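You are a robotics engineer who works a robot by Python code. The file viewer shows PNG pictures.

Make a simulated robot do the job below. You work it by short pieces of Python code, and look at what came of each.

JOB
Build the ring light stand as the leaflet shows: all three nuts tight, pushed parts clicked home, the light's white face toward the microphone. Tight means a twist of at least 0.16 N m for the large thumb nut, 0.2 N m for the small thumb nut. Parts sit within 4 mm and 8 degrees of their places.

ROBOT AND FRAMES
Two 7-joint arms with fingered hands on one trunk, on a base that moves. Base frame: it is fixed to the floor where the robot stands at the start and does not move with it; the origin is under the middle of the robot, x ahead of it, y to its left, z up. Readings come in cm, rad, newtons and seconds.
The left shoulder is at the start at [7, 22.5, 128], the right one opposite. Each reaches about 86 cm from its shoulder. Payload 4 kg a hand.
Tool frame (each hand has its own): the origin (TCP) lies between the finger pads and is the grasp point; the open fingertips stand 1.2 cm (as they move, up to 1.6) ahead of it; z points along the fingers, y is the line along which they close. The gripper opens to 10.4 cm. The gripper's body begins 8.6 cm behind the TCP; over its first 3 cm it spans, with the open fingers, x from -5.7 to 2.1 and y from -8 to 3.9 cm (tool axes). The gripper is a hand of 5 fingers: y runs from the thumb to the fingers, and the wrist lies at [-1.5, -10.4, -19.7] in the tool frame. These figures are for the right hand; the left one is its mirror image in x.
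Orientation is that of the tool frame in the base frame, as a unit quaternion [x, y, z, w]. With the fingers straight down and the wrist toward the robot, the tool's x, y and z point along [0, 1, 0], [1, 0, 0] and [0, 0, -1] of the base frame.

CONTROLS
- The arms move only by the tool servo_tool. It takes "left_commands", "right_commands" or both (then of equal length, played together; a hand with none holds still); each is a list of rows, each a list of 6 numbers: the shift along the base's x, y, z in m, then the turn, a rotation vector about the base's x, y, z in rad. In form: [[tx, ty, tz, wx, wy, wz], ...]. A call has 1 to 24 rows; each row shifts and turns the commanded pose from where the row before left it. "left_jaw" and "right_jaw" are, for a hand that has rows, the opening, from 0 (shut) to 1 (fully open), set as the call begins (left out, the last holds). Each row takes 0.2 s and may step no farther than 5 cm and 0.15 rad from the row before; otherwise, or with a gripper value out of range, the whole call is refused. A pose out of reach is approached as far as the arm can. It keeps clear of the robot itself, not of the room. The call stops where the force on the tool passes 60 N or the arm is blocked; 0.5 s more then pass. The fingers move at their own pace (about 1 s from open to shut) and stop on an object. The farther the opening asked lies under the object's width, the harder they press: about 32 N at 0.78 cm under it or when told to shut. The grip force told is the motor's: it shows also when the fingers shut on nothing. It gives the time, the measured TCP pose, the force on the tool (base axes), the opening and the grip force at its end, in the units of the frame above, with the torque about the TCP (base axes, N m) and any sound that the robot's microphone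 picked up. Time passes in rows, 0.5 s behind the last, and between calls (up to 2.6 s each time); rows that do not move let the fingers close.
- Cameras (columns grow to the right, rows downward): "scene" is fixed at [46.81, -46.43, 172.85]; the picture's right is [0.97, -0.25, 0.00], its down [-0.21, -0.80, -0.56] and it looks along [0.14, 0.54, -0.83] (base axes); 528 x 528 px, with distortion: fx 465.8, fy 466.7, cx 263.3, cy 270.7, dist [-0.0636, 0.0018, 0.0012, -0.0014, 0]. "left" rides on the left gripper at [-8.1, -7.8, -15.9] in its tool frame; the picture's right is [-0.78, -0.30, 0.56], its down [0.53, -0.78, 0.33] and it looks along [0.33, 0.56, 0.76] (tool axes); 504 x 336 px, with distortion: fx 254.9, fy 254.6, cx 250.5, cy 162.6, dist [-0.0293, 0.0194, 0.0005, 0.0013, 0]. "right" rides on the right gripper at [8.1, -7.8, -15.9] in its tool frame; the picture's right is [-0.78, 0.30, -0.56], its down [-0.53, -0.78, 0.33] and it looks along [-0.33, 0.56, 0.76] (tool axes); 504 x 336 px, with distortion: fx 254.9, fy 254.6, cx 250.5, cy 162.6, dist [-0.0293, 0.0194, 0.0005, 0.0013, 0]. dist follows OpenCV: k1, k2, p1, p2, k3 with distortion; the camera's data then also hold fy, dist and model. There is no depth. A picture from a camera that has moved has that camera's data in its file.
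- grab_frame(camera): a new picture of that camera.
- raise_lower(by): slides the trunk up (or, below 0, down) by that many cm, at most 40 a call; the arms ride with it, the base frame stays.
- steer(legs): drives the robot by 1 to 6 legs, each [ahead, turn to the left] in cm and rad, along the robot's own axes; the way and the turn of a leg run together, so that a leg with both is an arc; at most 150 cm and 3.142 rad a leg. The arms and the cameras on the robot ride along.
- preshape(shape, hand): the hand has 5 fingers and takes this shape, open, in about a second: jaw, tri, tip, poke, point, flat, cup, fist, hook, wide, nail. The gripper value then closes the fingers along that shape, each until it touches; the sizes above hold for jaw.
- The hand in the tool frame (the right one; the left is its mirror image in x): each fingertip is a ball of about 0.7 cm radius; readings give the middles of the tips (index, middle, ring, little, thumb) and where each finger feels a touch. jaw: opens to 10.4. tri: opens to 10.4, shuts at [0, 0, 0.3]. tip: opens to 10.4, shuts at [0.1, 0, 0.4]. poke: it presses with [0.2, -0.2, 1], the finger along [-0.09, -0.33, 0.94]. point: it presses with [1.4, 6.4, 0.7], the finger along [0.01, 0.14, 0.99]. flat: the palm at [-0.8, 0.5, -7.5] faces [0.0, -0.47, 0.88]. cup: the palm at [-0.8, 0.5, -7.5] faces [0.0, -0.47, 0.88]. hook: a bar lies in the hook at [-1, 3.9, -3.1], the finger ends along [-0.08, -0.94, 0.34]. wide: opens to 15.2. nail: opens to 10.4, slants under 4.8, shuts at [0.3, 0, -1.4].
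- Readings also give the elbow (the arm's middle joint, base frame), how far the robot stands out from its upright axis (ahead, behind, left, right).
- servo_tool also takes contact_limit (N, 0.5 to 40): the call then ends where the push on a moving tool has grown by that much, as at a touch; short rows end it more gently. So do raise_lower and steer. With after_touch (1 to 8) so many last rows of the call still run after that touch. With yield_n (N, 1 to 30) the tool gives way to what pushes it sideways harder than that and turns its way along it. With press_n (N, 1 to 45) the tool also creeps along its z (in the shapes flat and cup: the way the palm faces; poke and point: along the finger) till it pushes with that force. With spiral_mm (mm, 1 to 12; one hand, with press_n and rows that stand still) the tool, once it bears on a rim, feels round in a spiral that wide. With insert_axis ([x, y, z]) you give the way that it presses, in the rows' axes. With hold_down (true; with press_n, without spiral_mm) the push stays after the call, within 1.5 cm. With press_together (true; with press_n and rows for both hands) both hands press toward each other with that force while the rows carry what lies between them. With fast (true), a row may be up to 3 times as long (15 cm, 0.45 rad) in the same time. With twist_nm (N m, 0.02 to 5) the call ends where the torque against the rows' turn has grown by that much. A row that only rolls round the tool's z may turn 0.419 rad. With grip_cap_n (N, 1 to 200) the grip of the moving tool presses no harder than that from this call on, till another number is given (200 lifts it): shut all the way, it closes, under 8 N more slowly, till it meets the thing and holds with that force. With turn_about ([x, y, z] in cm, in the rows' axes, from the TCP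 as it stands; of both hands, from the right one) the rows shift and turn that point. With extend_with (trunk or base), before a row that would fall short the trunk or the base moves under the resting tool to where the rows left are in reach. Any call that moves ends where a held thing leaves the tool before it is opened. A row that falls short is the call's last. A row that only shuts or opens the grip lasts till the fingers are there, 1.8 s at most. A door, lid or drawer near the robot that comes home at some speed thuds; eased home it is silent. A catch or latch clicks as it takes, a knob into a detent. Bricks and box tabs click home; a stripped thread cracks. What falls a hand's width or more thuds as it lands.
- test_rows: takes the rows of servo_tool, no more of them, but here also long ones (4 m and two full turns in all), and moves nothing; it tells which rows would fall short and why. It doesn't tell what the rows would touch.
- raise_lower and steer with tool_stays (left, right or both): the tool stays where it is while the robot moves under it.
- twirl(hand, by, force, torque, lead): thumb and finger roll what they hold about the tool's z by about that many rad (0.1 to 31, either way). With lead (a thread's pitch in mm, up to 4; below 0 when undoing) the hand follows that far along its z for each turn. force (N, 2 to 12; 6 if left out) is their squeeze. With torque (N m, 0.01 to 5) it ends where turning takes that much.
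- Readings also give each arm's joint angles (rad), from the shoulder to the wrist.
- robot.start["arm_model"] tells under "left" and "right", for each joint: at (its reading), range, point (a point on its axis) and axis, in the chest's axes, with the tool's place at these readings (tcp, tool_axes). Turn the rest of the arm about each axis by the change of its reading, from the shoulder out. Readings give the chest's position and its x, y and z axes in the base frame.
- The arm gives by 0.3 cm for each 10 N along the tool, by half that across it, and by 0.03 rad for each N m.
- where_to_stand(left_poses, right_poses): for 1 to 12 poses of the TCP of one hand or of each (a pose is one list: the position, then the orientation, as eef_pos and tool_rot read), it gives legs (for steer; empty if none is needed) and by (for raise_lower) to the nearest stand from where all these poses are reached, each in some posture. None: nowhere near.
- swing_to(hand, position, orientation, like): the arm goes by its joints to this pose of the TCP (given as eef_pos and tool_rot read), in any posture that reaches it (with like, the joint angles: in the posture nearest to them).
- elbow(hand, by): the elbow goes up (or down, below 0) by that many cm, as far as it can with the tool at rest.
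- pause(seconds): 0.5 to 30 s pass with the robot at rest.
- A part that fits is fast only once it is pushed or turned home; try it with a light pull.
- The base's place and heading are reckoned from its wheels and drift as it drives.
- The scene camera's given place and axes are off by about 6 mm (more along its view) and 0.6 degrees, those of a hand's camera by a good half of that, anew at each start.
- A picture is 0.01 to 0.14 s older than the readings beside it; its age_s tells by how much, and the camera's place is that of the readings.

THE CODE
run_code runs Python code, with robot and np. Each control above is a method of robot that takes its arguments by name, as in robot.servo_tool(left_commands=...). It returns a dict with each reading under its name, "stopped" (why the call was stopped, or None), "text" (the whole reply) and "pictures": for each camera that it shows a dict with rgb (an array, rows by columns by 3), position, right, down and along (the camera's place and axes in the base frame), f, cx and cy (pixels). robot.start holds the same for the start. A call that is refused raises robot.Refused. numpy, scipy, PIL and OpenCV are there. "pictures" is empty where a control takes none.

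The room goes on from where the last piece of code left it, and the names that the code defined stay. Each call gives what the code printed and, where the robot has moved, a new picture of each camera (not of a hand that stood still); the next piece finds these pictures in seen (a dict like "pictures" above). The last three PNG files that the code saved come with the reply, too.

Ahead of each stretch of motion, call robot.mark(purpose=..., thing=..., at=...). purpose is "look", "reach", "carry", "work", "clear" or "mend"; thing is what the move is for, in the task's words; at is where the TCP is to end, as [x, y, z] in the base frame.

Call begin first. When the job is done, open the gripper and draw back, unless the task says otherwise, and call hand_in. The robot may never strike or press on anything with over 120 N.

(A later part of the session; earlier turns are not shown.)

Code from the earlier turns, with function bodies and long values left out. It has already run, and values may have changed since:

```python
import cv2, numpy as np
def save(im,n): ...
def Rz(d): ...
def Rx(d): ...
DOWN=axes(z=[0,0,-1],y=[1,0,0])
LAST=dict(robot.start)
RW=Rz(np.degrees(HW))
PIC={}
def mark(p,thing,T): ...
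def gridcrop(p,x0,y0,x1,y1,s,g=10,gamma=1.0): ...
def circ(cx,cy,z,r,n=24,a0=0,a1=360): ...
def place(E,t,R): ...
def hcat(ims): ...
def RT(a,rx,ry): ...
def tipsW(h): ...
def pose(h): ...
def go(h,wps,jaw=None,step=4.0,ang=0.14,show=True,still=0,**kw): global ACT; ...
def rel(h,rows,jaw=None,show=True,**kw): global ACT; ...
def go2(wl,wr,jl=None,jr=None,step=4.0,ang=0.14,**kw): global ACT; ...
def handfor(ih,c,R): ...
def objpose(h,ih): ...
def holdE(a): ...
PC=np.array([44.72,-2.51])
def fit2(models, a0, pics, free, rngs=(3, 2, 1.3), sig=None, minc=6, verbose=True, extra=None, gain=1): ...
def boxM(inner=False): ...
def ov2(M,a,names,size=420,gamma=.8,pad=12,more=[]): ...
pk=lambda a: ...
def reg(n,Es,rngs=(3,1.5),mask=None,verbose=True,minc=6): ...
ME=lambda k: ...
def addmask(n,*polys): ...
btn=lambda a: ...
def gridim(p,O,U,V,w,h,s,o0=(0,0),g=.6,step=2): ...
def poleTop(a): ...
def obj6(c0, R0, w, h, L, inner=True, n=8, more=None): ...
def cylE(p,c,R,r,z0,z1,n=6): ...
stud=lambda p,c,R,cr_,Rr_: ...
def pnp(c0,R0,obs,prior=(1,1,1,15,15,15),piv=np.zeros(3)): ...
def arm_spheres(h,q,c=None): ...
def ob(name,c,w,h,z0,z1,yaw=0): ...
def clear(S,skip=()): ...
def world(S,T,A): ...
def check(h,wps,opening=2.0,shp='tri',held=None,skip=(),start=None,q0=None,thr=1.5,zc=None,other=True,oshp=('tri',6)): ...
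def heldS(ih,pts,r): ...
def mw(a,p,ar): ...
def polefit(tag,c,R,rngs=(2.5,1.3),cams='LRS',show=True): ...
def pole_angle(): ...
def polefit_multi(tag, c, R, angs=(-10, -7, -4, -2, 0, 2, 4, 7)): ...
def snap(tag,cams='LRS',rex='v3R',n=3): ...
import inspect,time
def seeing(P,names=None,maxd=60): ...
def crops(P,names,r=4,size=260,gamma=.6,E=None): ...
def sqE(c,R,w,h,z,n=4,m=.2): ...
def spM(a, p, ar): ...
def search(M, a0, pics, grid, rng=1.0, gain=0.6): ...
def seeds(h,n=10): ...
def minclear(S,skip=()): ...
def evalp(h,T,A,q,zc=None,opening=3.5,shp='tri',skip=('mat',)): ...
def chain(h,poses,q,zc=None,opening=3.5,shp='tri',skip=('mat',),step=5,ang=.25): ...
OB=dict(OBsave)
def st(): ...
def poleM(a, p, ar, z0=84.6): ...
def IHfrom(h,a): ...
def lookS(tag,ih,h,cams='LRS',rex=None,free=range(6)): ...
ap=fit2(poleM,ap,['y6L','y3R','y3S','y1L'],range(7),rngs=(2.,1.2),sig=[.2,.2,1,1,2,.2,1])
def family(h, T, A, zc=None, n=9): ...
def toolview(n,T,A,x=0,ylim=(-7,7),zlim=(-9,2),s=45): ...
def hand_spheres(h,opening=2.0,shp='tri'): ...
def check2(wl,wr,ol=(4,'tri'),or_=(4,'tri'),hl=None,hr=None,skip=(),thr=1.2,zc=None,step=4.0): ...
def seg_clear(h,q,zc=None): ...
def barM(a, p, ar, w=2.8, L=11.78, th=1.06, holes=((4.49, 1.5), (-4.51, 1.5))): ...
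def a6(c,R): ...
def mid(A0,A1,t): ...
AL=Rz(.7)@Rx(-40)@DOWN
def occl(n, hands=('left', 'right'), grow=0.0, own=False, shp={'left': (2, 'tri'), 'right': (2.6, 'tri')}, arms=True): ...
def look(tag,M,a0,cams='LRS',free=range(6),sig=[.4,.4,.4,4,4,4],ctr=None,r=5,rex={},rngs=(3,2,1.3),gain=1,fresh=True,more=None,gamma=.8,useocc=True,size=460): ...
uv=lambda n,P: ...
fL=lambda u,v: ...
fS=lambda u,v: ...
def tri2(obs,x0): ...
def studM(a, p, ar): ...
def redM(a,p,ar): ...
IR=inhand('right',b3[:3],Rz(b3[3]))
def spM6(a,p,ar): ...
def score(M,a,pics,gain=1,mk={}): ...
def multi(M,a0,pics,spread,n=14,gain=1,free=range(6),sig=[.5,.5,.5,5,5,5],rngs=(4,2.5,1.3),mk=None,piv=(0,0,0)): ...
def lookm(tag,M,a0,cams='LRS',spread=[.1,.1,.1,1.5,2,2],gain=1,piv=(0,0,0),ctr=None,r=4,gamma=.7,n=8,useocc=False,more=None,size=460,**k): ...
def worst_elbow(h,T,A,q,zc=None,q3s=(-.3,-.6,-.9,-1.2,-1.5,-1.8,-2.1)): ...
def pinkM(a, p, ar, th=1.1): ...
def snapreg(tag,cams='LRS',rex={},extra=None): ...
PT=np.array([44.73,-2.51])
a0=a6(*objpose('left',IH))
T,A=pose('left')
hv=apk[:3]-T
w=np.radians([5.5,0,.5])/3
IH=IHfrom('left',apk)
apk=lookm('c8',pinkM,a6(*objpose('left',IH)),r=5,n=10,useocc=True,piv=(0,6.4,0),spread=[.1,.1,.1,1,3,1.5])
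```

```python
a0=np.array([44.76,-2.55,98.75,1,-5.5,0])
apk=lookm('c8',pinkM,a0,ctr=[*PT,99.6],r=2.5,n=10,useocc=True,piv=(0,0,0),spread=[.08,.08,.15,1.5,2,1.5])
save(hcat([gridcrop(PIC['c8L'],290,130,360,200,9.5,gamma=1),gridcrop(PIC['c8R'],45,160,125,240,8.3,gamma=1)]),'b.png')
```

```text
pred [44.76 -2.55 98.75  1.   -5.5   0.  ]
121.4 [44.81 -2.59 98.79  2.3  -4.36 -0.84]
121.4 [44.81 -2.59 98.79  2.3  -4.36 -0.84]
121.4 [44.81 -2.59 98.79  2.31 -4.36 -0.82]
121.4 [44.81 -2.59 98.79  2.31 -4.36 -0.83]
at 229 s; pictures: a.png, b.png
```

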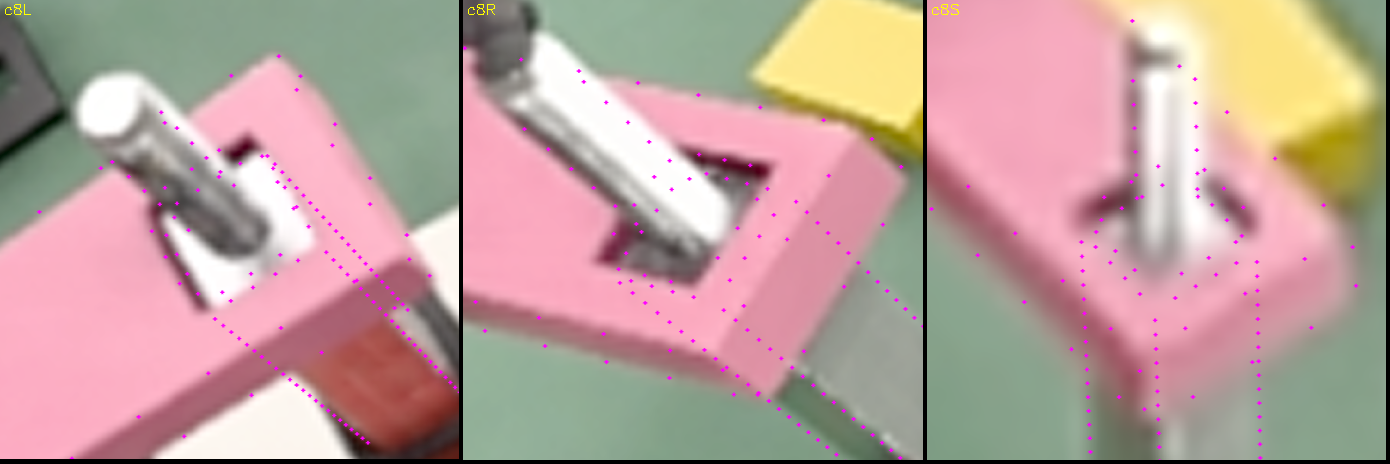

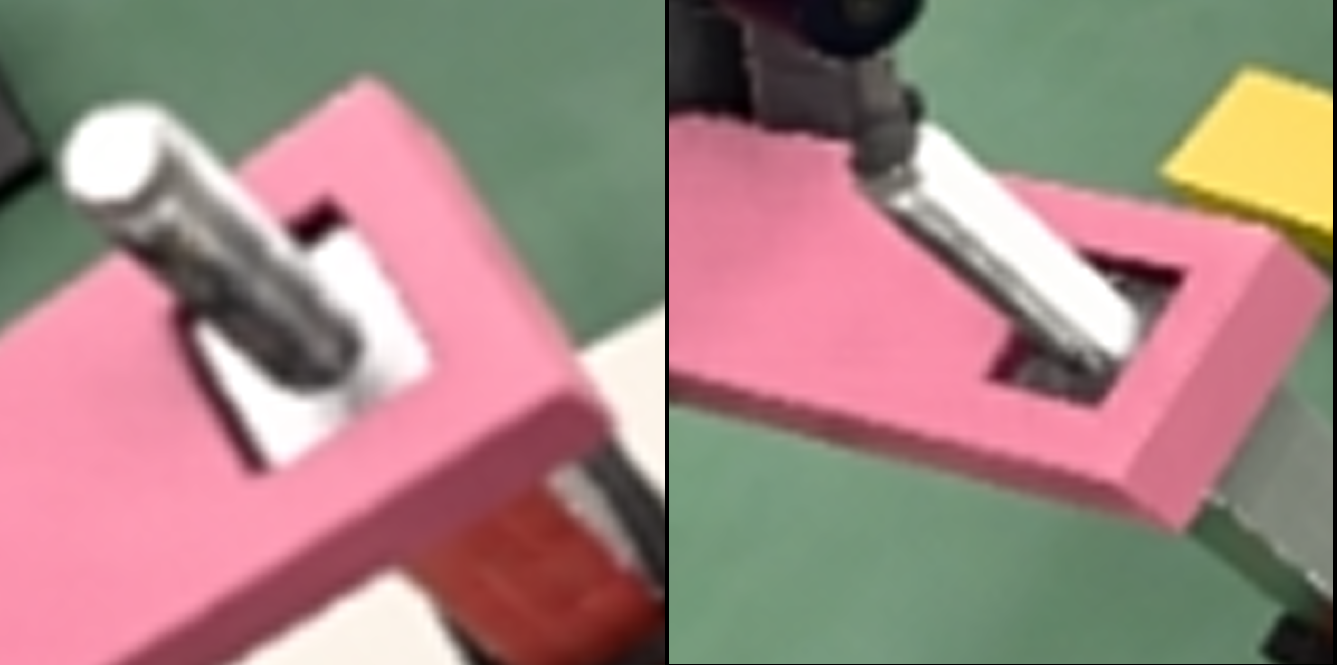

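```python
IH=IHfrom('left',apk);T,A=pose('left');hv=apk[:3]+[0,0,.5]-T
w=np.radians([5.5,.6,-1.5])/3
r=rel('left',[[-.04,.015,-.0,*w]]*3+[[0,0,0]]*3,turn_about=hv)
print('mean F',np.array(LAST['left_mean force'])@RW)
snapreg('c9',rex={'R':'c4R'})
apk=lookm('c9',pinkM,a6(*objpose('left',IH)),ctr=[*PT,99.6],r=2.5,n=10,useocc=True,piv=(0,6.4,0),spread=[.1,.1,.1,1,3,1.5])
```

```text
t 230.7 stopped: None | chest z 138.3
  left [ 44.76   3.45 100.13] y [1.   0.01 0.02] z [ 0.02  0.1  -1.  ] F [-0.13  2.28 -0.2 ] M [-0.01 -0.03  0.04] w 2.25 g 14.6 
    q [ 0.62  0.36 -1.22  2.    0.05 -1.73  1.2 ]
  > left_mean force: [-0.5, 1.97, -0.91]
  > left_touch: [[-0.91, 1.27, 0.45], [0.85, 1.3, 0.23], -, -, [0.1, -1.49, 0.22]]
  > right_mean force: [0.05, -0.06, 0.12]
  > right_touch: [[0.91, 0.83, 0.38], [-0.9, 0.7, 0.37], -, -, [-0.05, -1.28, 0.38]]
  > left joints allow a turn about the tool's z of: [4.363, -0.698]
mean F [ 0.2   2.02 -0.91]
reg c9L [ 0.02  0.04 -0.07  0.14  0.08 -0.19] 116 0.19
pred [44.62 -2.67 98.85  0.76  0.79 -0.43]
116.2 [44.74 -2.55 98.77  0.86  1.4   0.95]
116.1 [44.74 -2.54 98.77  0.83  1.41  0.99]
115.1 [44.74 -2.54 98.77  0.83  1.42  0.99]
115.1 [44.74 -2.54 98.77  0.83  1.41  0.97]
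at 231 s; pictures: scene, left, a.png
```

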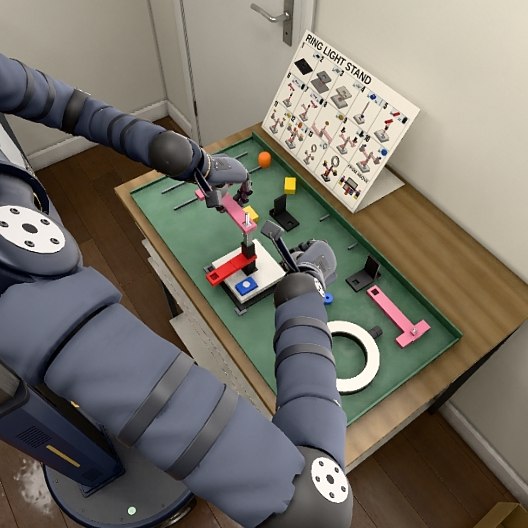

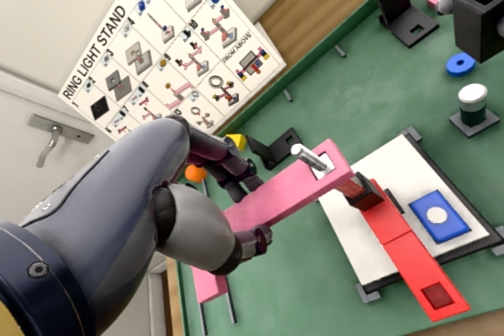

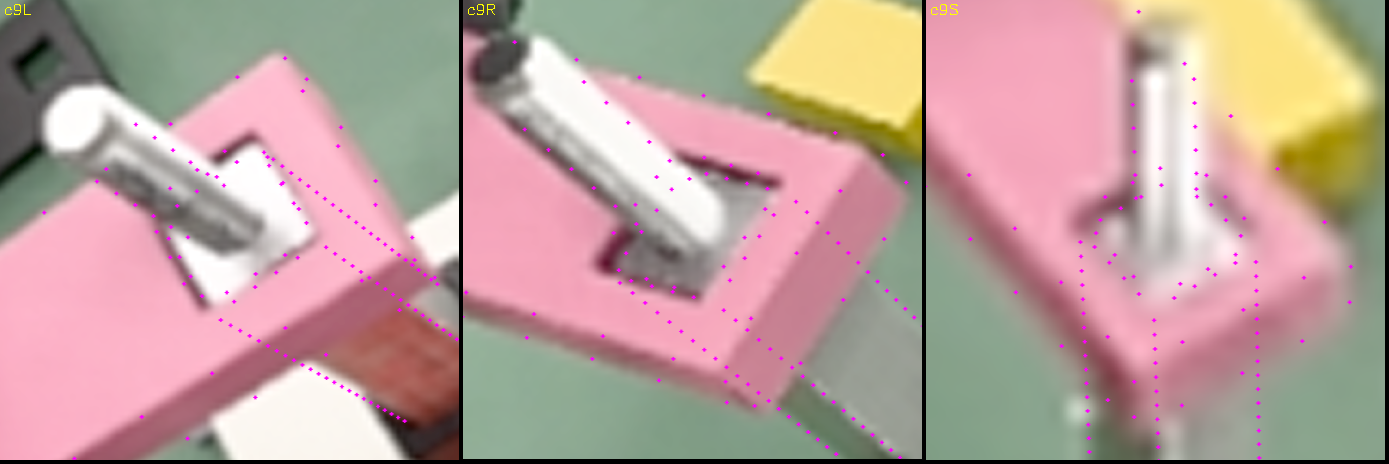

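```python
IH=IHfrom('left',apk)
r=rel('left',[[0,.1,0],[0,.07,-.05],[0,0,-.2]]+[[0,0,-.35]]*4+[[0,0,0]]*2,contact_limit=6)
print('mean F',np.array(LAST['left_mean force'])@RW)
snapreg('d1',rex={'R':'c4R'})
apk=lookm('d1',pinkM,a6(*objpose('left',IH)),r=3.5,n=12,useocc=True,piv=(0,6.4,0),spread=[.1,.1,.1,1,4,1.5])
```

```text
t 232.6 stopped: stopped in row 7 (left hand): the force on the tool changed by as much as was asked; the commanded pose now lies on the row's line, as far along as the tool got | chest z 138.27
  left [44.79  3.72 99.54] y [1.   0.01 0.02] z [ 0.02  0.1  -1.  ] F [-0.97 -2.09  1.8 ] M [-0.03  0.01  0.01] w 2.27 g 14.8 
    q [ 0.61  0.37 -1.22  2.    0.04 -1.71  1.2 ]
  > left_touch: [[-0.88, 1.16, 0.43], [0.83, 1.23, 0.33], -, -, [0.0, -1.62, 0.27]]
  > right_touch: [[0.92, 0.92, 0.42], [-0.87, 0.82, 0.4], -, -, [0.02, -1.28, 0.28]]
  > left joints allow a turn about the tool's z of: [4.363, -0.698]
  > stopped in row 7 (left hand): the force on the tool changed by as much as was asked; the commanded pose now lies on the row's line, as far along as the tool got
mean F [ 0.2   2.02 -0.91]
reg d1L [ 0.   -0.08 -0.02  0.16  0.06 -0.18] 111 0.21
pred [44.78 -2.28 98.18  0.86  1.4   0.95]
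115.3 [44.78 -2.57 98.66  1.88 -2.17  0.25]
113.2 [44.77 -2.58 98.73  1.81 -2.5  -0.12]
113.0 [44.78 -2.57 98.69  1.84 -2.32  0.05]
113.0 [44.78 -2.59 98.76  1.57 -2.86 -1.34]
at 233 s; pictures: scene, left, a.png
```

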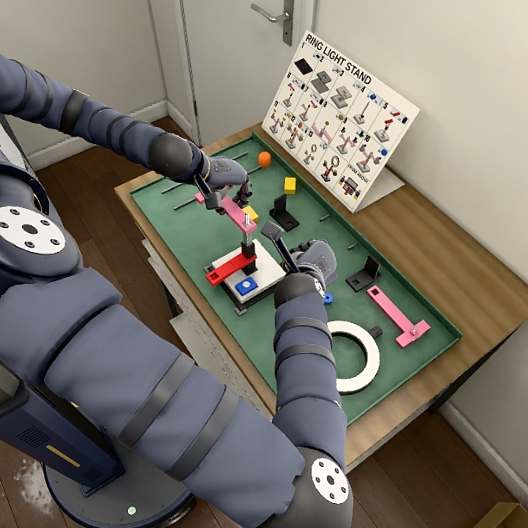

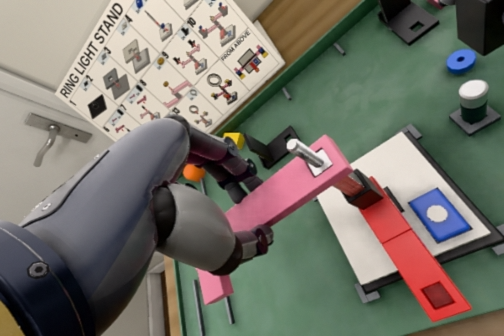

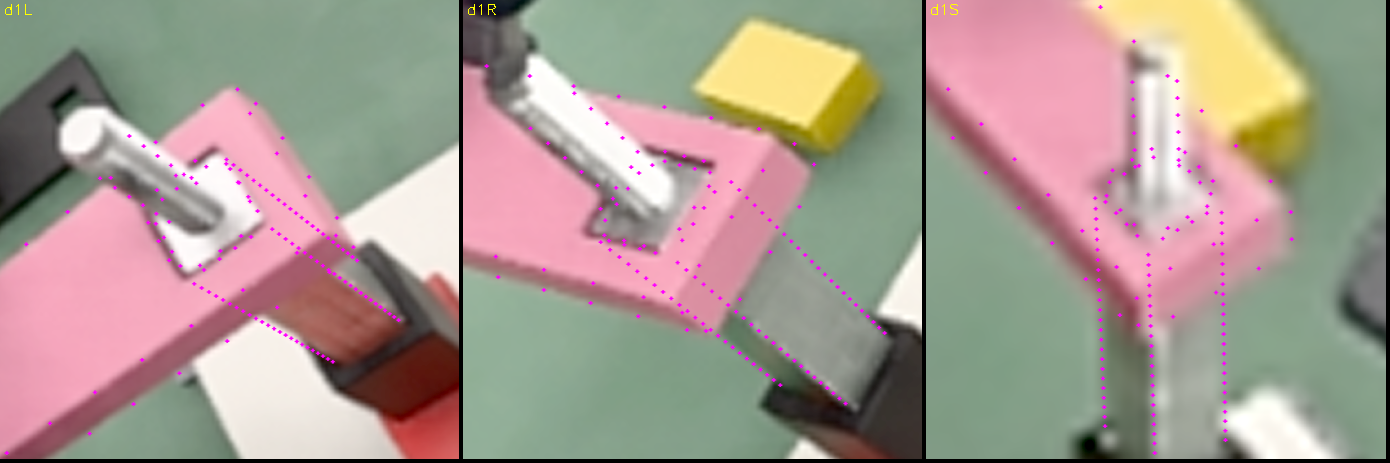

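```python
IH=IHfrom('left',apk);T,A=pose('left');hv=apk[:3]+[0,0,.5]-T
w=np.radians([2.8,0,-.9])/4
r=rel('left',[[-.015,-.025,-.08,*w]]*4+[[0,0,0]]*3,turn_about=hv)
print('mean F',np.array(LAST['left_mean force'])@RW)
snapreg('d2',rex={'R':'c4R'})
apk=lookm('d2',pinkM,a6(*objpose('left',IH)),r=3.5,n=12,useocc=True,piv=(0,6.4,0),spread=[.1,.1,.1,1,4,1.5])
```

```text
t 234.0 stopped: None | chest z 138.27
  left [44.73  3.6  99.29] y [ 1.   -0.    0.02] z [ 0.02  0.15 -0.99] F [-0.02  0.54  2.4 ] M [-0.03 -0.03  0.06] w 2.24 g 15.0 
    q [ 0.63  0.35 -1.24  1.98  0.03 -1.75  1.17]
  > left_mean force: [-0.99, 0.26, 2.24]
  > left_touch: [[-0.97, 1.3, 0.38], [0.9, 1.22, 0.33], -, -, [0.04, -1.49, 0.24]]
  > right_mean force: [0.06, 0.0, -0.15]
  > right_touch: [[0.94, 0.86, 0.39], [-0.96, 0.84, 0.43], -, -, [0.03, -1.31, 0.35]]
  > left joints allow a turn about the tool's z of: [4.363, -0.698]
mean F [-0.84  0.58  2.24]
reg d2L [-0.02 -0.06  0.06  0.19  0.06 -0.05] 112 0.26
pred [44.63 -2.63 98.1   1.07  0.69  0.27]
115.4 [44.79 -2.59 98.62  1.63 -4.02 -0.09]
111.2 [44.86 -2.53 98.42  2.46 -1.94  0.  ]
111.0 [44.85 -2.54 98.45  2.4  -2.08 -0.07]
110.0 [44.79 -2.59 98.68  1.86 -3.23 -1.65]
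at 234 s; pictures: scene, left, a.png
```

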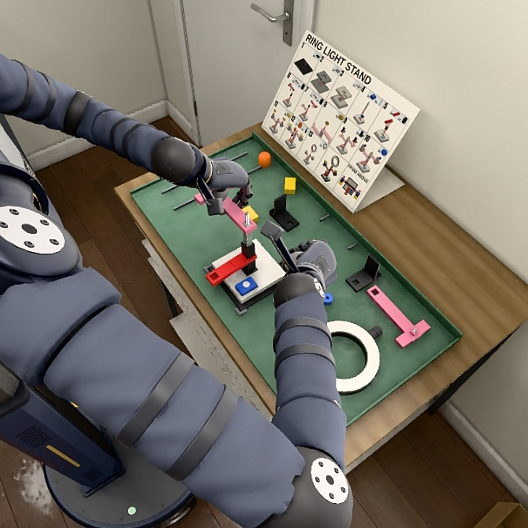

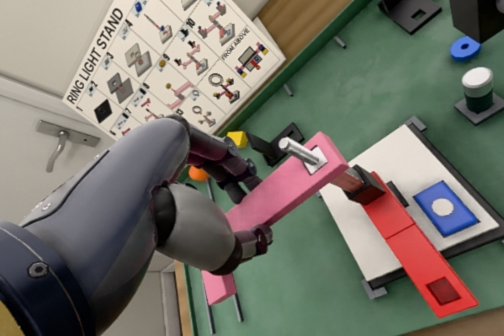

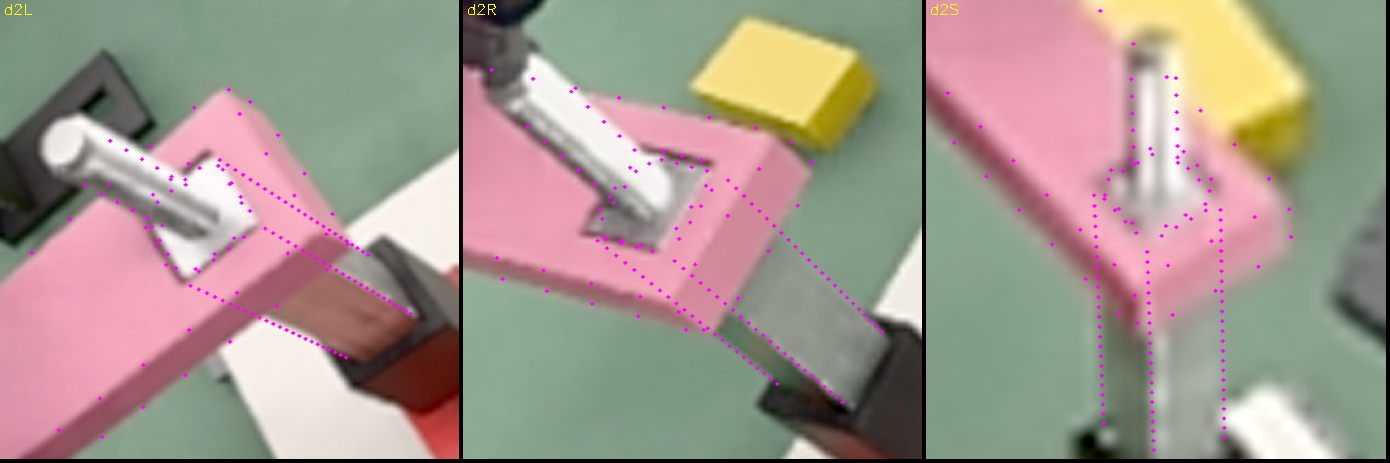

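```python
T0,A0=pose('left')
AG=Rz(1.2)@Rx(-24)@DOWN;G=np.array([44.76,-2.45,99.2])-AG@[0,-.08,.33]
ob('pinkAon',(44.7,3.0),2.84,14,98.2,99.7,1.2)
wl=[(T0+[0,0,.5],A0),(G,AG,2.0)]
check('left',wl,4.2,oshp=('tri',2),thr=2.5);check('left',[(G-[0,0,5.5],AG)],2.8,start=(G,AG),oshp=('tri',2),thr=2.5,skip=('pinkAon',));OB.pop('pinkAon')
mark('mend','pink arm',G)
r=go('left',wl,jaw=.42)
snapreg('d3',rex={'R':'c4R'})
apk=lookm('d3',pinkM,[44.78,-2.58,98.65,1.5,-4.5,0],r=3.5,n=8,useocc=True,spread=[.05,.05,.15,1,1.5,1])
Rb=RT(*apk[3:6]);print((tipsW('left')[[0,1,4]]-apk[:3])@Rb)
```

```text
left n 7 ik err 0.00 q [ 0.45  0.44 -1.07  2.01  0.14 -1.23  1.37] margin 0.26 j 6 other arm 7.8 elbow [ 21.43  34.59 111.16]
    pole 1.3 at 6 [0.0, -2.8, 0.3]
    stud 1.6 at 6 [0.0, -2.8, 0.3]
    pinkAon 0.5 at 6 [-0.9, 2.6, 0.4]
left n 3 ik err 0.00 q [ 0.4   0.43 -1.1   1.88  0.06 -1.07  1.39] margin 0.55 j 4 other arm 9.6 elbow [ 19.91  34.42 110.33]
    pole 0.6 at 0 [0.0, -2.1, 0.3]
    stud 1.6 at 2 [-0.5, 0.3, -10.0]
    spB 0.3 at 2 [0.9, 1.9, 0.4]
t 236.3 stopped: None | chest z 138.24
  left [44.81 -2.28 99.47] y [ 1.    0.02 -0.  ] z [ 0.01 -0.41 -0.91] F [ 0.15 -0.16 -0.2 ] M [-0.02  0.02  0.03] w 4.31 g 0.1 
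    q [ 0.45  0.43 -1.06  2.01  0.13 -1.24  1.37]
  > right_touch: [[0.9, 0.86, 0.37], [-0.92, 0.74, 0.41], -, -, [0.05, -1.27, 0.29]]
  > left joints allow a turn about the tool's z of: [6.109, -1.047]
reg d3L [-0.1   0.02 -0.07  0.22  0.02  0.07] 143 0.24
pred [44.78 -2.58 98.65  1.5  -4.5   0.  ]
71.1 [44.77 -2.56 98.69  2.16 -3.82 -1.66]
70.9 [44.77 -2.56 98.69  2.24 -3.82 -1.5 ]
70.9 [44.77 -2.56 98.69  2.24 -3.81 -1.51]
70.9 [44.77 -2.56 98.69  2.22 -3.81 -1.5 ]
[[ 2.83 -0.67  0.55]
 [ 2.98  0.92 -0.03]
 [-2.88  0.2   0.6 ]]
at 236 s; pictures: scene, left, a.png
```

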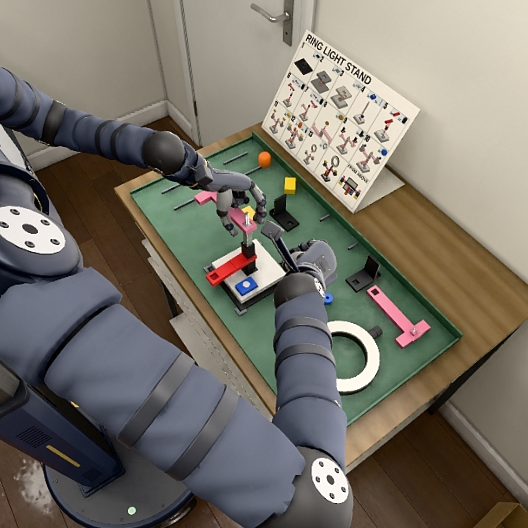

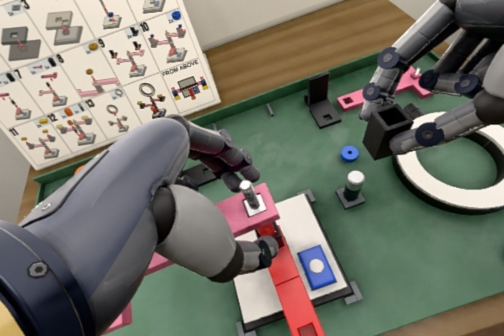

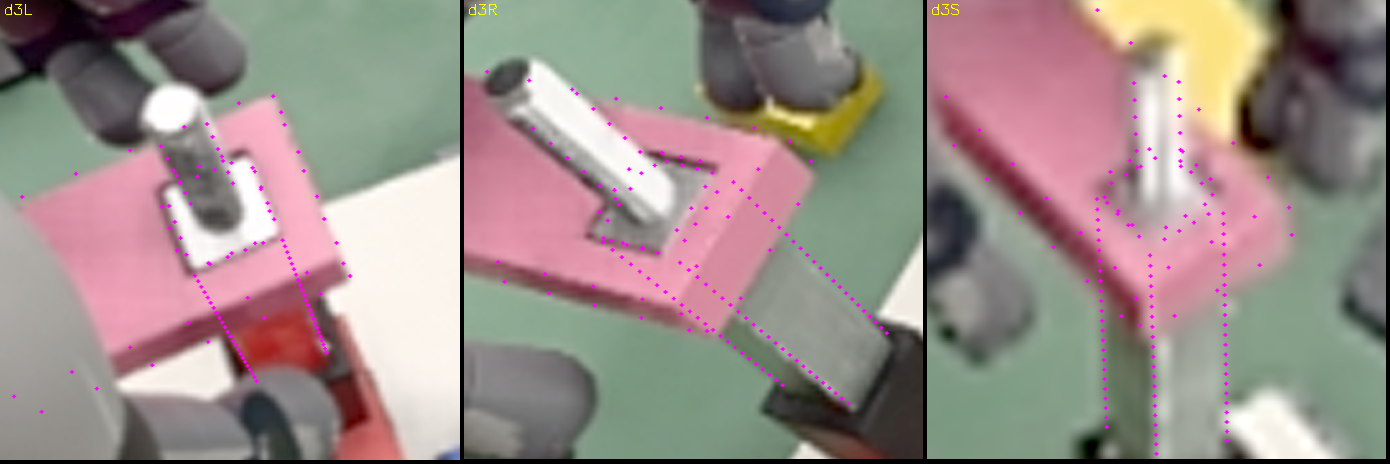

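```python
r=rel('left',[[-.03,-.08,.2]],jaw=.36,show=False)
r=rel('left',[[0,0,0]],jaw=0.0,grip_cap_n=16)
T,A=pose('left');IH=IHfrom('left',apk);hv=apk[:3]+[0,0,.5]-T
mark('carry','pink arm',T-[0,0,5.3])
w=np.radians([4.5,0,-1.2])/3
r=rel('left',[[0,0,-.1,*w]]*3+[[0,0,-.4]]*4,turn_about=hv,contact_limit=9)
snapreg('d4',rex={'R':'c4R'})
apk=lookm('d4',pinkM,a6(*objpose('left',IH)),r=3.5,n=10,useocc=True,spread=[.08,.08,.25,1,2.5,1.5])
```

```text
t 239.2 stopped: None | chest z 138.32
  left [44.81 -2.31 99.63] y [ 1.    0.02 -0.  ] z [ 0.01 -0.4  -0.91] F [-0.33 -1.79  0.7 ] M [ 0.06 -0.02  0.01] w 2.33 g 16.0 
    q [ 0.45  0.43 -1.06  2.01  0.13 -1.25  1.37]
  > left_mean force: [0.16, -0.04, -0.08]
  > left_touch: [[-0.85, 1.43, 0.39], [0.98, 1.42, 0.34], -, -, [-0.03, -1.38, 0.25]]
  > right_mean force: [0.03, -0.02, -0.19]
  > right_touch: [[0.86, 0.91, 0.39], [-0.86, 0.76, 0.38], -, -, [0.06, -1.24, 0.2]]
  > left joints allow a turn about the tool's z of: [1.222, -1.047]
t 241.1 stopped: None | chest z 138.33
  left [44.81 -2.34 97.76] y [ 1.  0. -0.] z [-0.   -0.33 -0.94] F [-1.59 -1.45  0.7 ] M [-0.03  0.    0.01] w 2.32 g 16.0 
    q [ 0.46  0.41 -1.09  1.96  0.11 -1.26  1.33]
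  > left_touch: [[-0.79, 1.32, 0.45], [0.96, 1.32, 0.37], -, -, [-0.1, -1.49, 0.35]]
  > right_touch: [[0.88, 0.9, 0.44], [-0.91, 0.77, 0.41], -, -, [-0.08, -1.29, 0.29]]
  > left joints allow a turn about the tool's z of: [1.222, -1.047]
reg d4L [-0.1   0.02  0.14 -0.07 -0.12 -0.06] 169 0.3
pred [44.77 -2.52 96.8   0.9   0.56 -1.6 ]
57.5 [44.79 -2.56 97.02  1.8  -2.09 -2.56]
57.5 [44.88 -2.59 97.15  1.24 -0.35 -8.88]
54.8 [44.68 -2.57 97.18  1.6   1.46 -0.31]
54.5 [44.68 -2.57 97.18  1.66  1.55 -0.33]
at 241 s; pictures: scene, left, a.png
```

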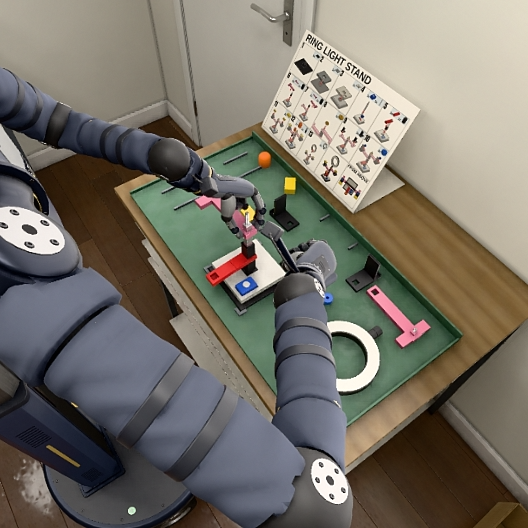

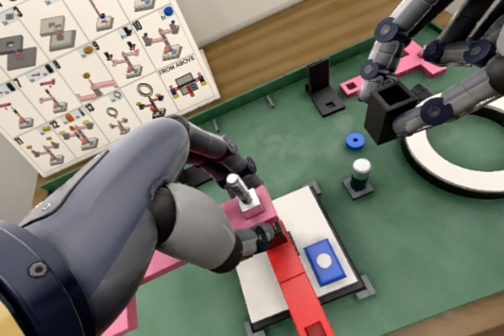

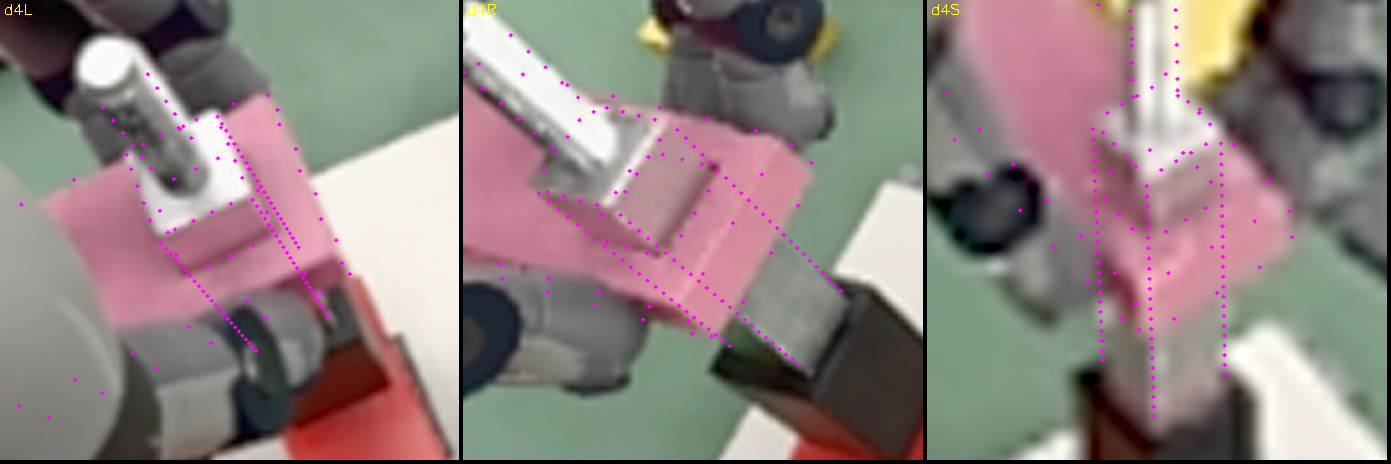

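```python
IH=IHfrom('left',apk)
r=rel('left',[[-.03,-.03,-.5]]*2+[[0,0,-.5]]*5+[[0,0,-.2]]*4,contact_limit=7)
snapreg('d5',rex={'R':'c4R'})
apk=lookm('d5',pinkM,a6(*objpose('left',IH)),r=4.5,n=10,useocc=True,spread=[.08,.08,.25,1,2.5,1.5])
```

```text
t 243.8 stopped: stopped in row 11 (left hand): the force on the tool changed by as much as was asked; the commanded pose now lies on the row's line, as far along as the tool got | chest z 138.3
  left [44.85 -2.41 94.29] y [ 1.  0. -0.] z [-0.   -0.34 -0.94] F [-0.76  2.3   1.7 ] M [-0.02  0.02  0.01] w 2.3 g 15.8 
    q [ 0.43  0.4  -1.12  1.87  0.06 -1.16  1.35]
  > left_touch: [[-0.9, 1.45, 0.25], [0.93, 1.29, 0.42], -, -, [0.06, -1.42, 0.31]]
  > right_touch: [[0.96, 0.89, 0.44], [-0.86, 0.82, 0.35], -, -, [0.04, -1.26, 0.26]]
  > left joints allow a turn about the tool's z of: [6.109, -1.222]
  > stopped in row 11 (left hand): the force on the tool changed by as much as was asked; the commanded pose now lies on the row's line, as far along as the tool got
reg d5L [-0.09 -0.05 -0.05  0.09 -0.09 -0.05] 157 0.28
pred [44.82 -2.63 93.55  1.77 -2.4  -2.52]
54.8 [44.79 -2.58 93.43  0.87  1.01 -3.99]
53.8 [44.78 -2.58 93.38  0.9   0.43  1.01]
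52.9 [44.75 -2.59 93.35  0.58 -0.53  1.8 ]
52.4 [44.75 -2.55 93.46  0.96  3.29  1.17]
at 244 s; pictures: scene, left, a.png
```

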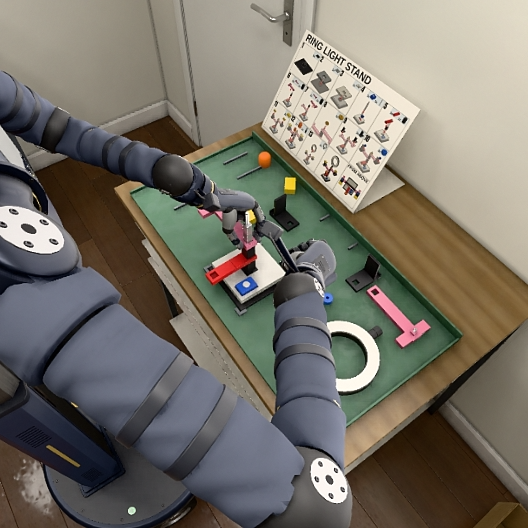

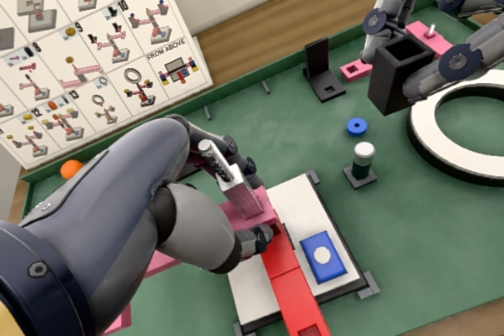

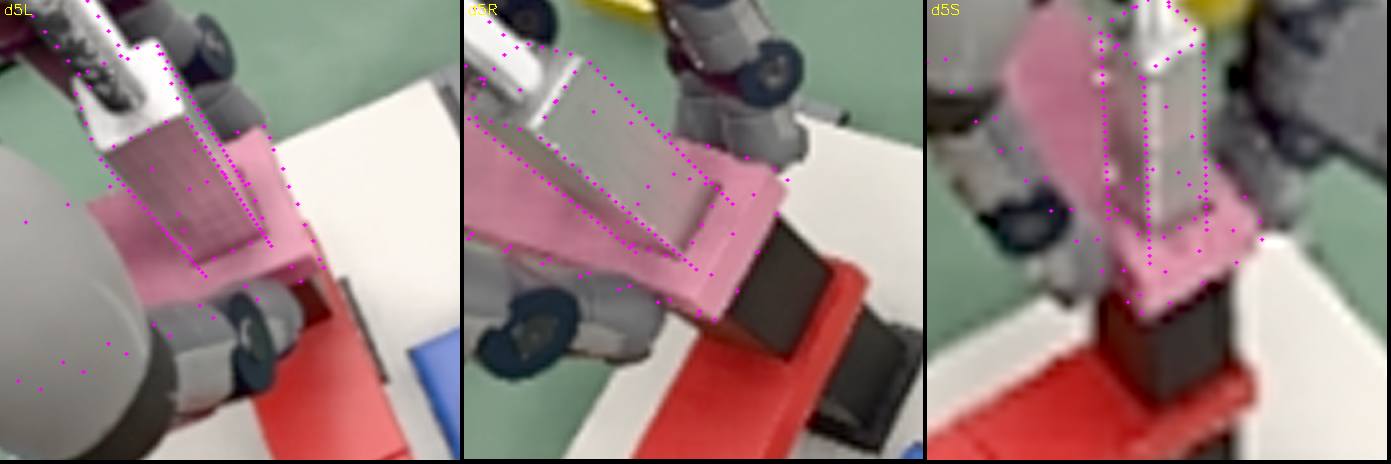

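```python
ob('pinkL',(44.7,3.4),2.84,14.8,93.0,94.5,.7);ob('pinkLT',(44.6,10.0),8.45,2.43,92.6,94.5,.7);ob('studL',(44.6,10.0),1.2,1.2,94,97.3);POLEZ=94.9
# in-hand pose of the right spacer from the pictures already taken
aR=multi(spM6,a6(*objpose('right',IR)),['d5R','d5L'],[.15,.15,.15,2,3,3],n=10,gain=.6,piv=(0,0,3));print(a6(*objpose('right',IR)))
IR=IHfrom('right',aR);hr=heldS(IR,[(0,0,1),(0,0,3)],1.4)
T0,A0=pose('left')
mark('clear','pink arm',T0+[0,2.5,3.5])
r=go('left',[(T0,A0),(T0+[0,2.5,3.5],A0,2.2)],jaw=.42,show=False)
Tp,Ap=handfor(IR,[*PT,103.6],Rz(.7))
wl=[([50,8,101],AL)];wr=[([47,-12,104],Ap),(Tp+[.7,-3,.8],Ap),(Tp,Ap)]
check2(wl,wr,(4.3,'tri'),(2,'tri'),None,hr,skip=('mat',),step=3)
save(crops(aR[:3]+[0,0,2],['d5R','d5L'],r=4,size=400,E=lambda p:spM6(aR,p,aR)),'a.png')
```

```text
75.1 [ 46.92 -14.25  97.21  -1.89   0.21   1.16]
75.1 [ 46.92 -14.25  97.21  -1.89   0.21   1.16]
75.1 [ 46.92 -14.25  97.21  -1.9    0.21   1.15]
74.8 [ 46.91 -14.24  97.22  -1.87   0.49   1.18]
[ 47.2  -14.37  97.24  -0.9   -0.33   0.06]
n 7 between (np.float64(9.1), 6)
  left err 0.00 q [ 0.43  0.79 -0.91  1.93  0.57 -0.67  1.25] elbow [ 19.  45. 117.]
  right err 0.00 q [ 0.84  0.86 -1.39  2.17  0.35 -0.76  1.74] elbow [ 25. -46. 123.]
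     ('right', 'stud') (0.4, 6, [-0.8, -0.3, 1.6])
at 247 s; pictures: scene, left, a.png
```

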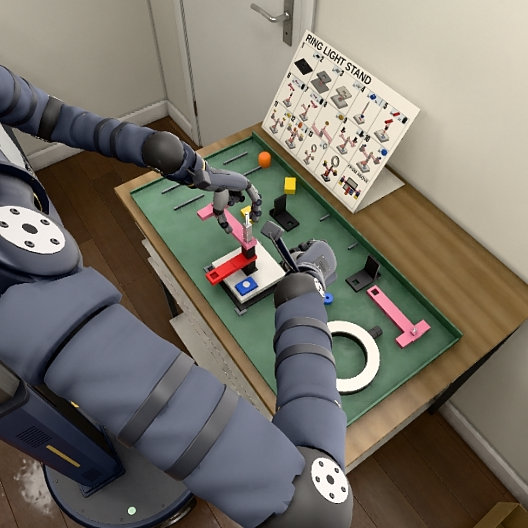

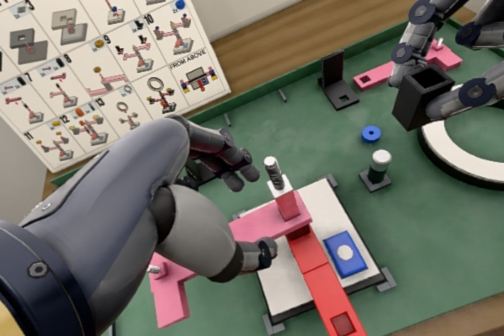

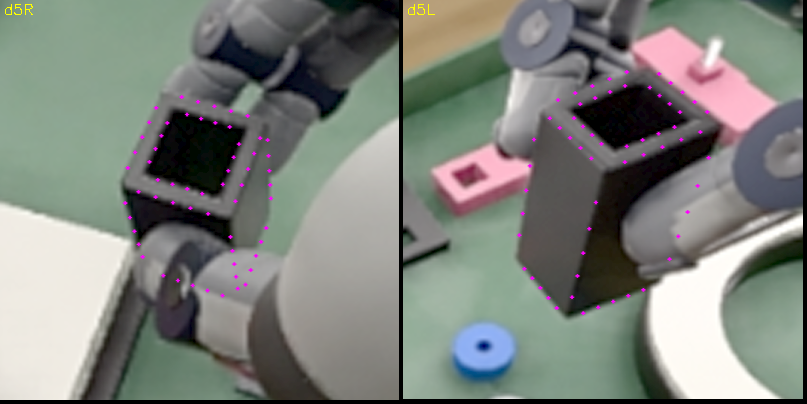

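```python
wl=[([49,8,102],AL)]
mark('carry','spacer',Tp)
r=go2(wl,wr,step=3)
snapreg('e1')
asp=lookm('e1',spM6,a6(*objpose('right',IR)),gain=.6,piv=(0,0,3),ctr=[*PT,104],r=5,n=8)
```

```text
t 249.7 stopped: None | chest z 138.37
  left [ 49.04   8.03 102.03] y [1.   0.01 0.  ] z [ 0.01 -0.64 -0.77] F [-0.36 -0.4  -0.8 ] M [-0.    0.02  0.  ] w 4.37 g 0.1 
    q [ 0.42  0.81 -0.89  1.99  0.56 -0.7   1.27]
  right [ 45.05  -2.89 106.4 ] y [1.   0.06 0.02] z [-0.02  0.64 -0.77] F [ 0.67 -1.09  0.6 ] M [ 0.01 -0.01  0.01] w 1.66 g 10.2 
    q [ 0.84  0.85 -1.39  2.16  0.35 -0.77  1.74]
  > right_touch: [[0.93, 0.93, 0.42], [-0.9, 0.73, 0.42], -, -, [-0.03, -1.34, 0.34]]
  > left joints allow a turn about the tool's z of: [0.524, -2.269]
  > right joints allow a turn about the tool's z of: [1.92, -5.934]
reg e1L [-0.02  0.1  -0.03  0.27 -0.07 -0.06] 175 0.12
reg e1R [ 0.03  0.13 -0.09  0.05 -0.07 -0.04] 52 0.1
pred [ 44.73  -2.51 103.59   0.7    0.01   0.02]
92.9 [ 44.75  -2.44 103.57   1.96   0.43   0.73]
91.8 [ 44.75  -2.44 103.57   1.61   0.38   0.76]
91.8 [ 44.75  -2.44 103.57   1.61   0.36   0.75]
91.8 [ 44.75  -2.44 103.56   1.62   0.37   0.75]
at 250 s; pictures: scene, right, left, a.png
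```

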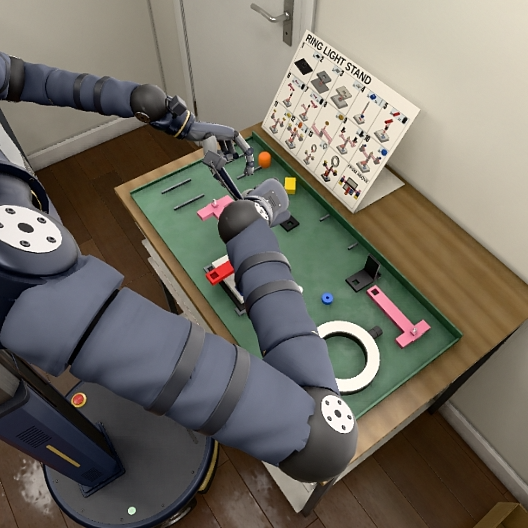

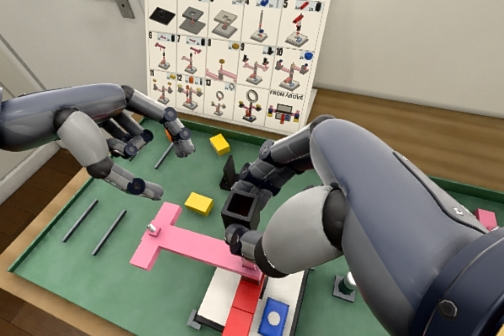

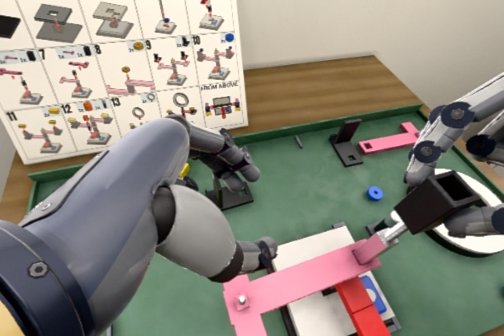

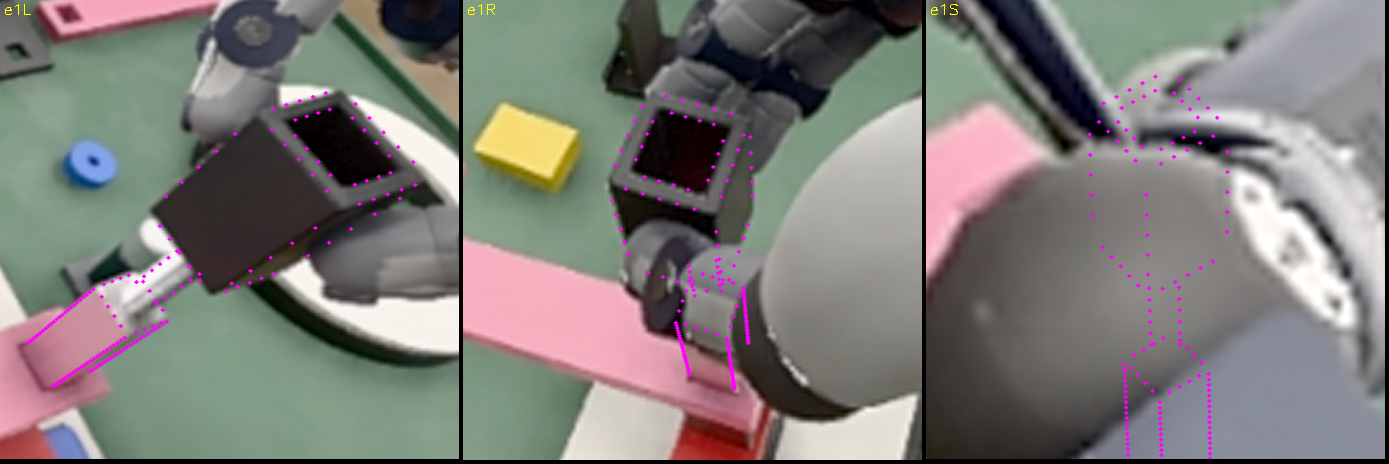

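```python
apn=fit2(poleM,ap,['e1L'],[0,1],rngs=(2.5,1.2),sig=[.15,.15]);print('pole top in L',apn[0]+15.6*np.radians(apn[3]),apn[1]-15.6*np.radians(apn[2]))
asp=multi(spM6,asp,['e1L','e1R'],[.1,.1,.1,1.5,2,2],n=4,gain=.6,piv=(0,0,3))
IR=IHfrom('right',asp)
T1,A1=handfor(IR,[*PT,100.0],Rz(.9))
mark('carry','spacer',handfor(IR,[*PC,94.5],Rz(.9))[0])
r=go('right',[(T1+[0,0,2.9],A1),(T1,A1,1.2)])
snapreg('e2','LR',rex={'L':'e1L'})
asp=lookm('e2',spM6,a6(*objpose('right',IR)),cams='LR',gain=.6,piv=(0,0,3),ctr=[*PT,101],r=3.5,size=690)
def capM(a,p,ar):return place(circ(0,0,0,.39,16),np.array([a[0],a[1],a[2]]),0)
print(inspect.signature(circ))
```

```text
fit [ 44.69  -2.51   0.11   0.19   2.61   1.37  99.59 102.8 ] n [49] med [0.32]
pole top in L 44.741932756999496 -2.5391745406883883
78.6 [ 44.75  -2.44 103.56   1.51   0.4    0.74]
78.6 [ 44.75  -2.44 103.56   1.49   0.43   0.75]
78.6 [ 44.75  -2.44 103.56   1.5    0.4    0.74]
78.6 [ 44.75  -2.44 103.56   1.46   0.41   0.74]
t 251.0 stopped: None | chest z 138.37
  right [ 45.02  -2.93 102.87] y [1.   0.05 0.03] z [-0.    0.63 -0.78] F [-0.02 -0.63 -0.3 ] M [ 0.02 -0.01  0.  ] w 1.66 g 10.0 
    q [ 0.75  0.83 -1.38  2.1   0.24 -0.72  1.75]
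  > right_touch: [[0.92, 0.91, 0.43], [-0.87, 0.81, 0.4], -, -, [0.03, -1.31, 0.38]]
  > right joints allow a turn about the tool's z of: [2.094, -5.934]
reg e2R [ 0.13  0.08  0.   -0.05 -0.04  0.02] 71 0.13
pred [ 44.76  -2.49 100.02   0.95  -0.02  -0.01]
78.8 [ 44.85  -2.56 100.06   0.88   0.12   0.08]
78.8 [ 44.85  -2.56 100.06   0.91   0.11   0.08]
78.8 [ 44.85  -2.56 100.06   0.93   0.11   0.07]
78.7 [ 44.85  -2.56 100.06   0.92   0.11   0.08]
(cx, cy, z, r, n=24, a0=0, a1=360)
at 251 s; pictures: scene, right, a.png
```

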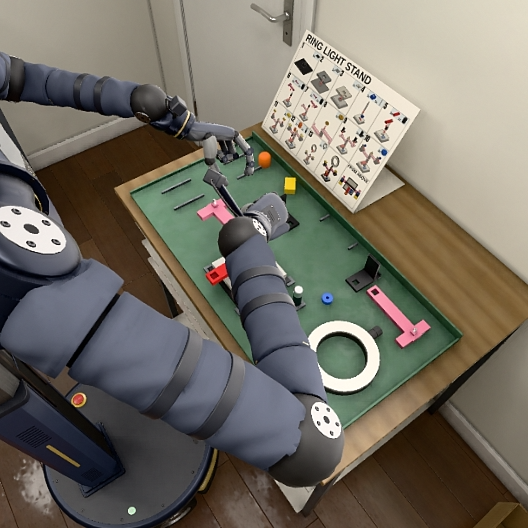

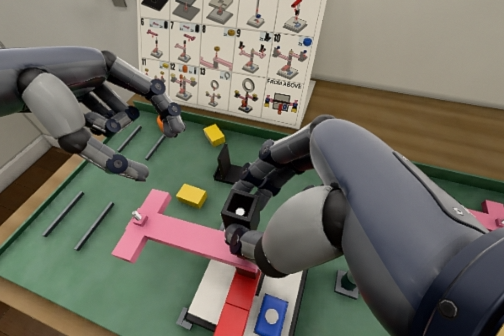

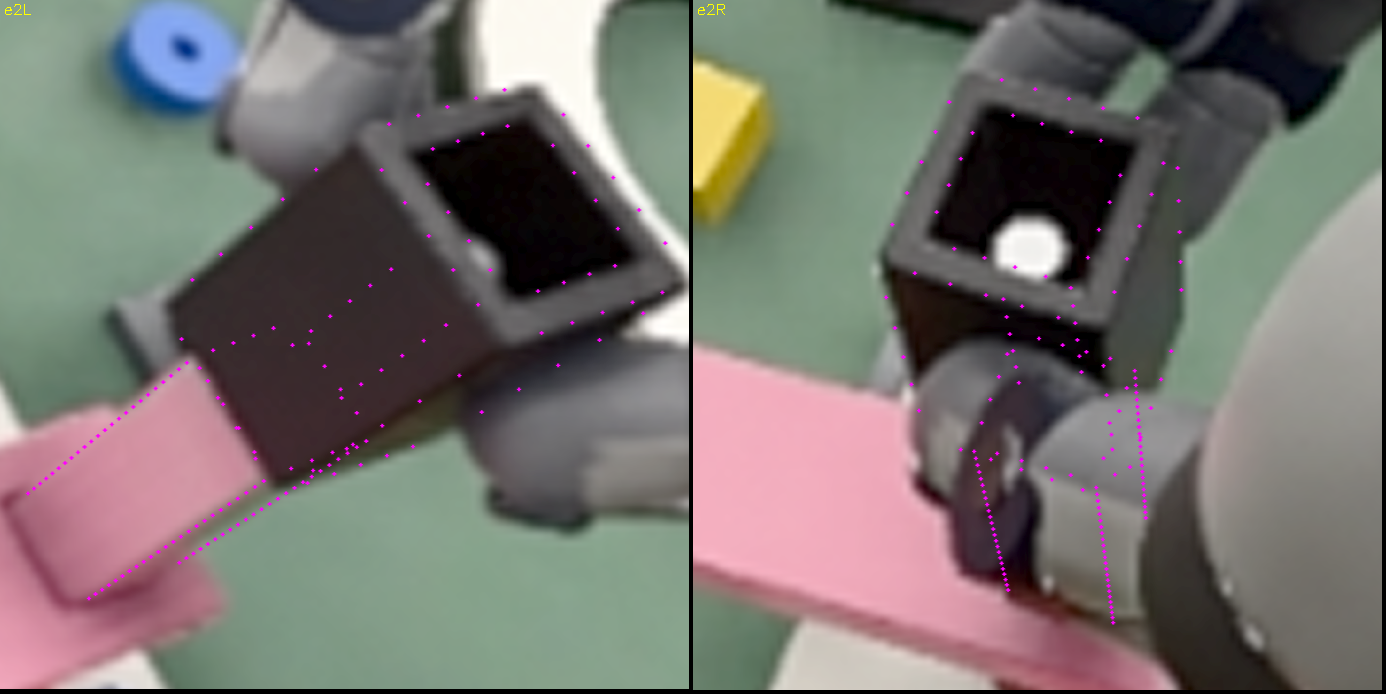

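```python
IR=IHfrom('right',asp)
r=rel('right',[[-.08,.01,-.05]]+[[0,0,-.2]]*6,contact_limit=2)
if not r['stopped']:
    r=rel('right',[[0,0,-.9]]+[[0,0,-1.4]]*2,show=False)
    r=rel('right',[[0,0,-.2]]*6,contact_limit=4)
snapreg('e3','LR',rex={'L':'e1L'})
asp=lookm('e3',spM6,a6(*objpose('right',IR)),cams='LR',gain=.6,piv=(0,0,3),r=4.5,size=600,n=4)
```

```text
t 252.4 stopped: stopped in row 5 (right hand): the force on the tool changed by as much as was asked; the commanded pose now lies on the row's line, as far along as the tool got | chest z 138.37
  right [ 44.96  -2.96 102.41] y [1.   0.05 0.03] z [-0.01  0.63 -0.78] F [-0.85  0.31  0.9 ] M [ 0.01 -0.01 -0.02] w 1.66 g 10.2 
    q [ 0.74  0.82 -1.38  2.09  0.23 -0.71  1.75]
  > right_touch: [[0.95, 0.92, 0.46], [-0.89, 0.86, 0.4], -, -, [0.02, -1.3, 0.29]]
  > right joints allow a turn about the tool's z of: [2.094, -5.76]
  > stopped in row 5 (right hand): the force on the tool changed by as much as was asked; the commanded pose now lies on the row's line, as far along as the tool got
reg e3R [ 0.03  0.09 -0.14  0.1  -0.13 -0.16] 86 0.18
pred [44.78 -2.59 99.61  1.02  0.06  0.06]
77.5 [44.82 -2.57 99.49  0.44  0.07  0.5 ]
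77.4 [44.81 -2.56 99.49  0.21  0.13  0.52]
77.4 [44.81 -2.56 99.49  0.53  0.09  0.52]
77.2 [44.81 -2.57 99.49  0.83  0.02  0.52]
at 252 s; pictures: scene, right, a.png
```

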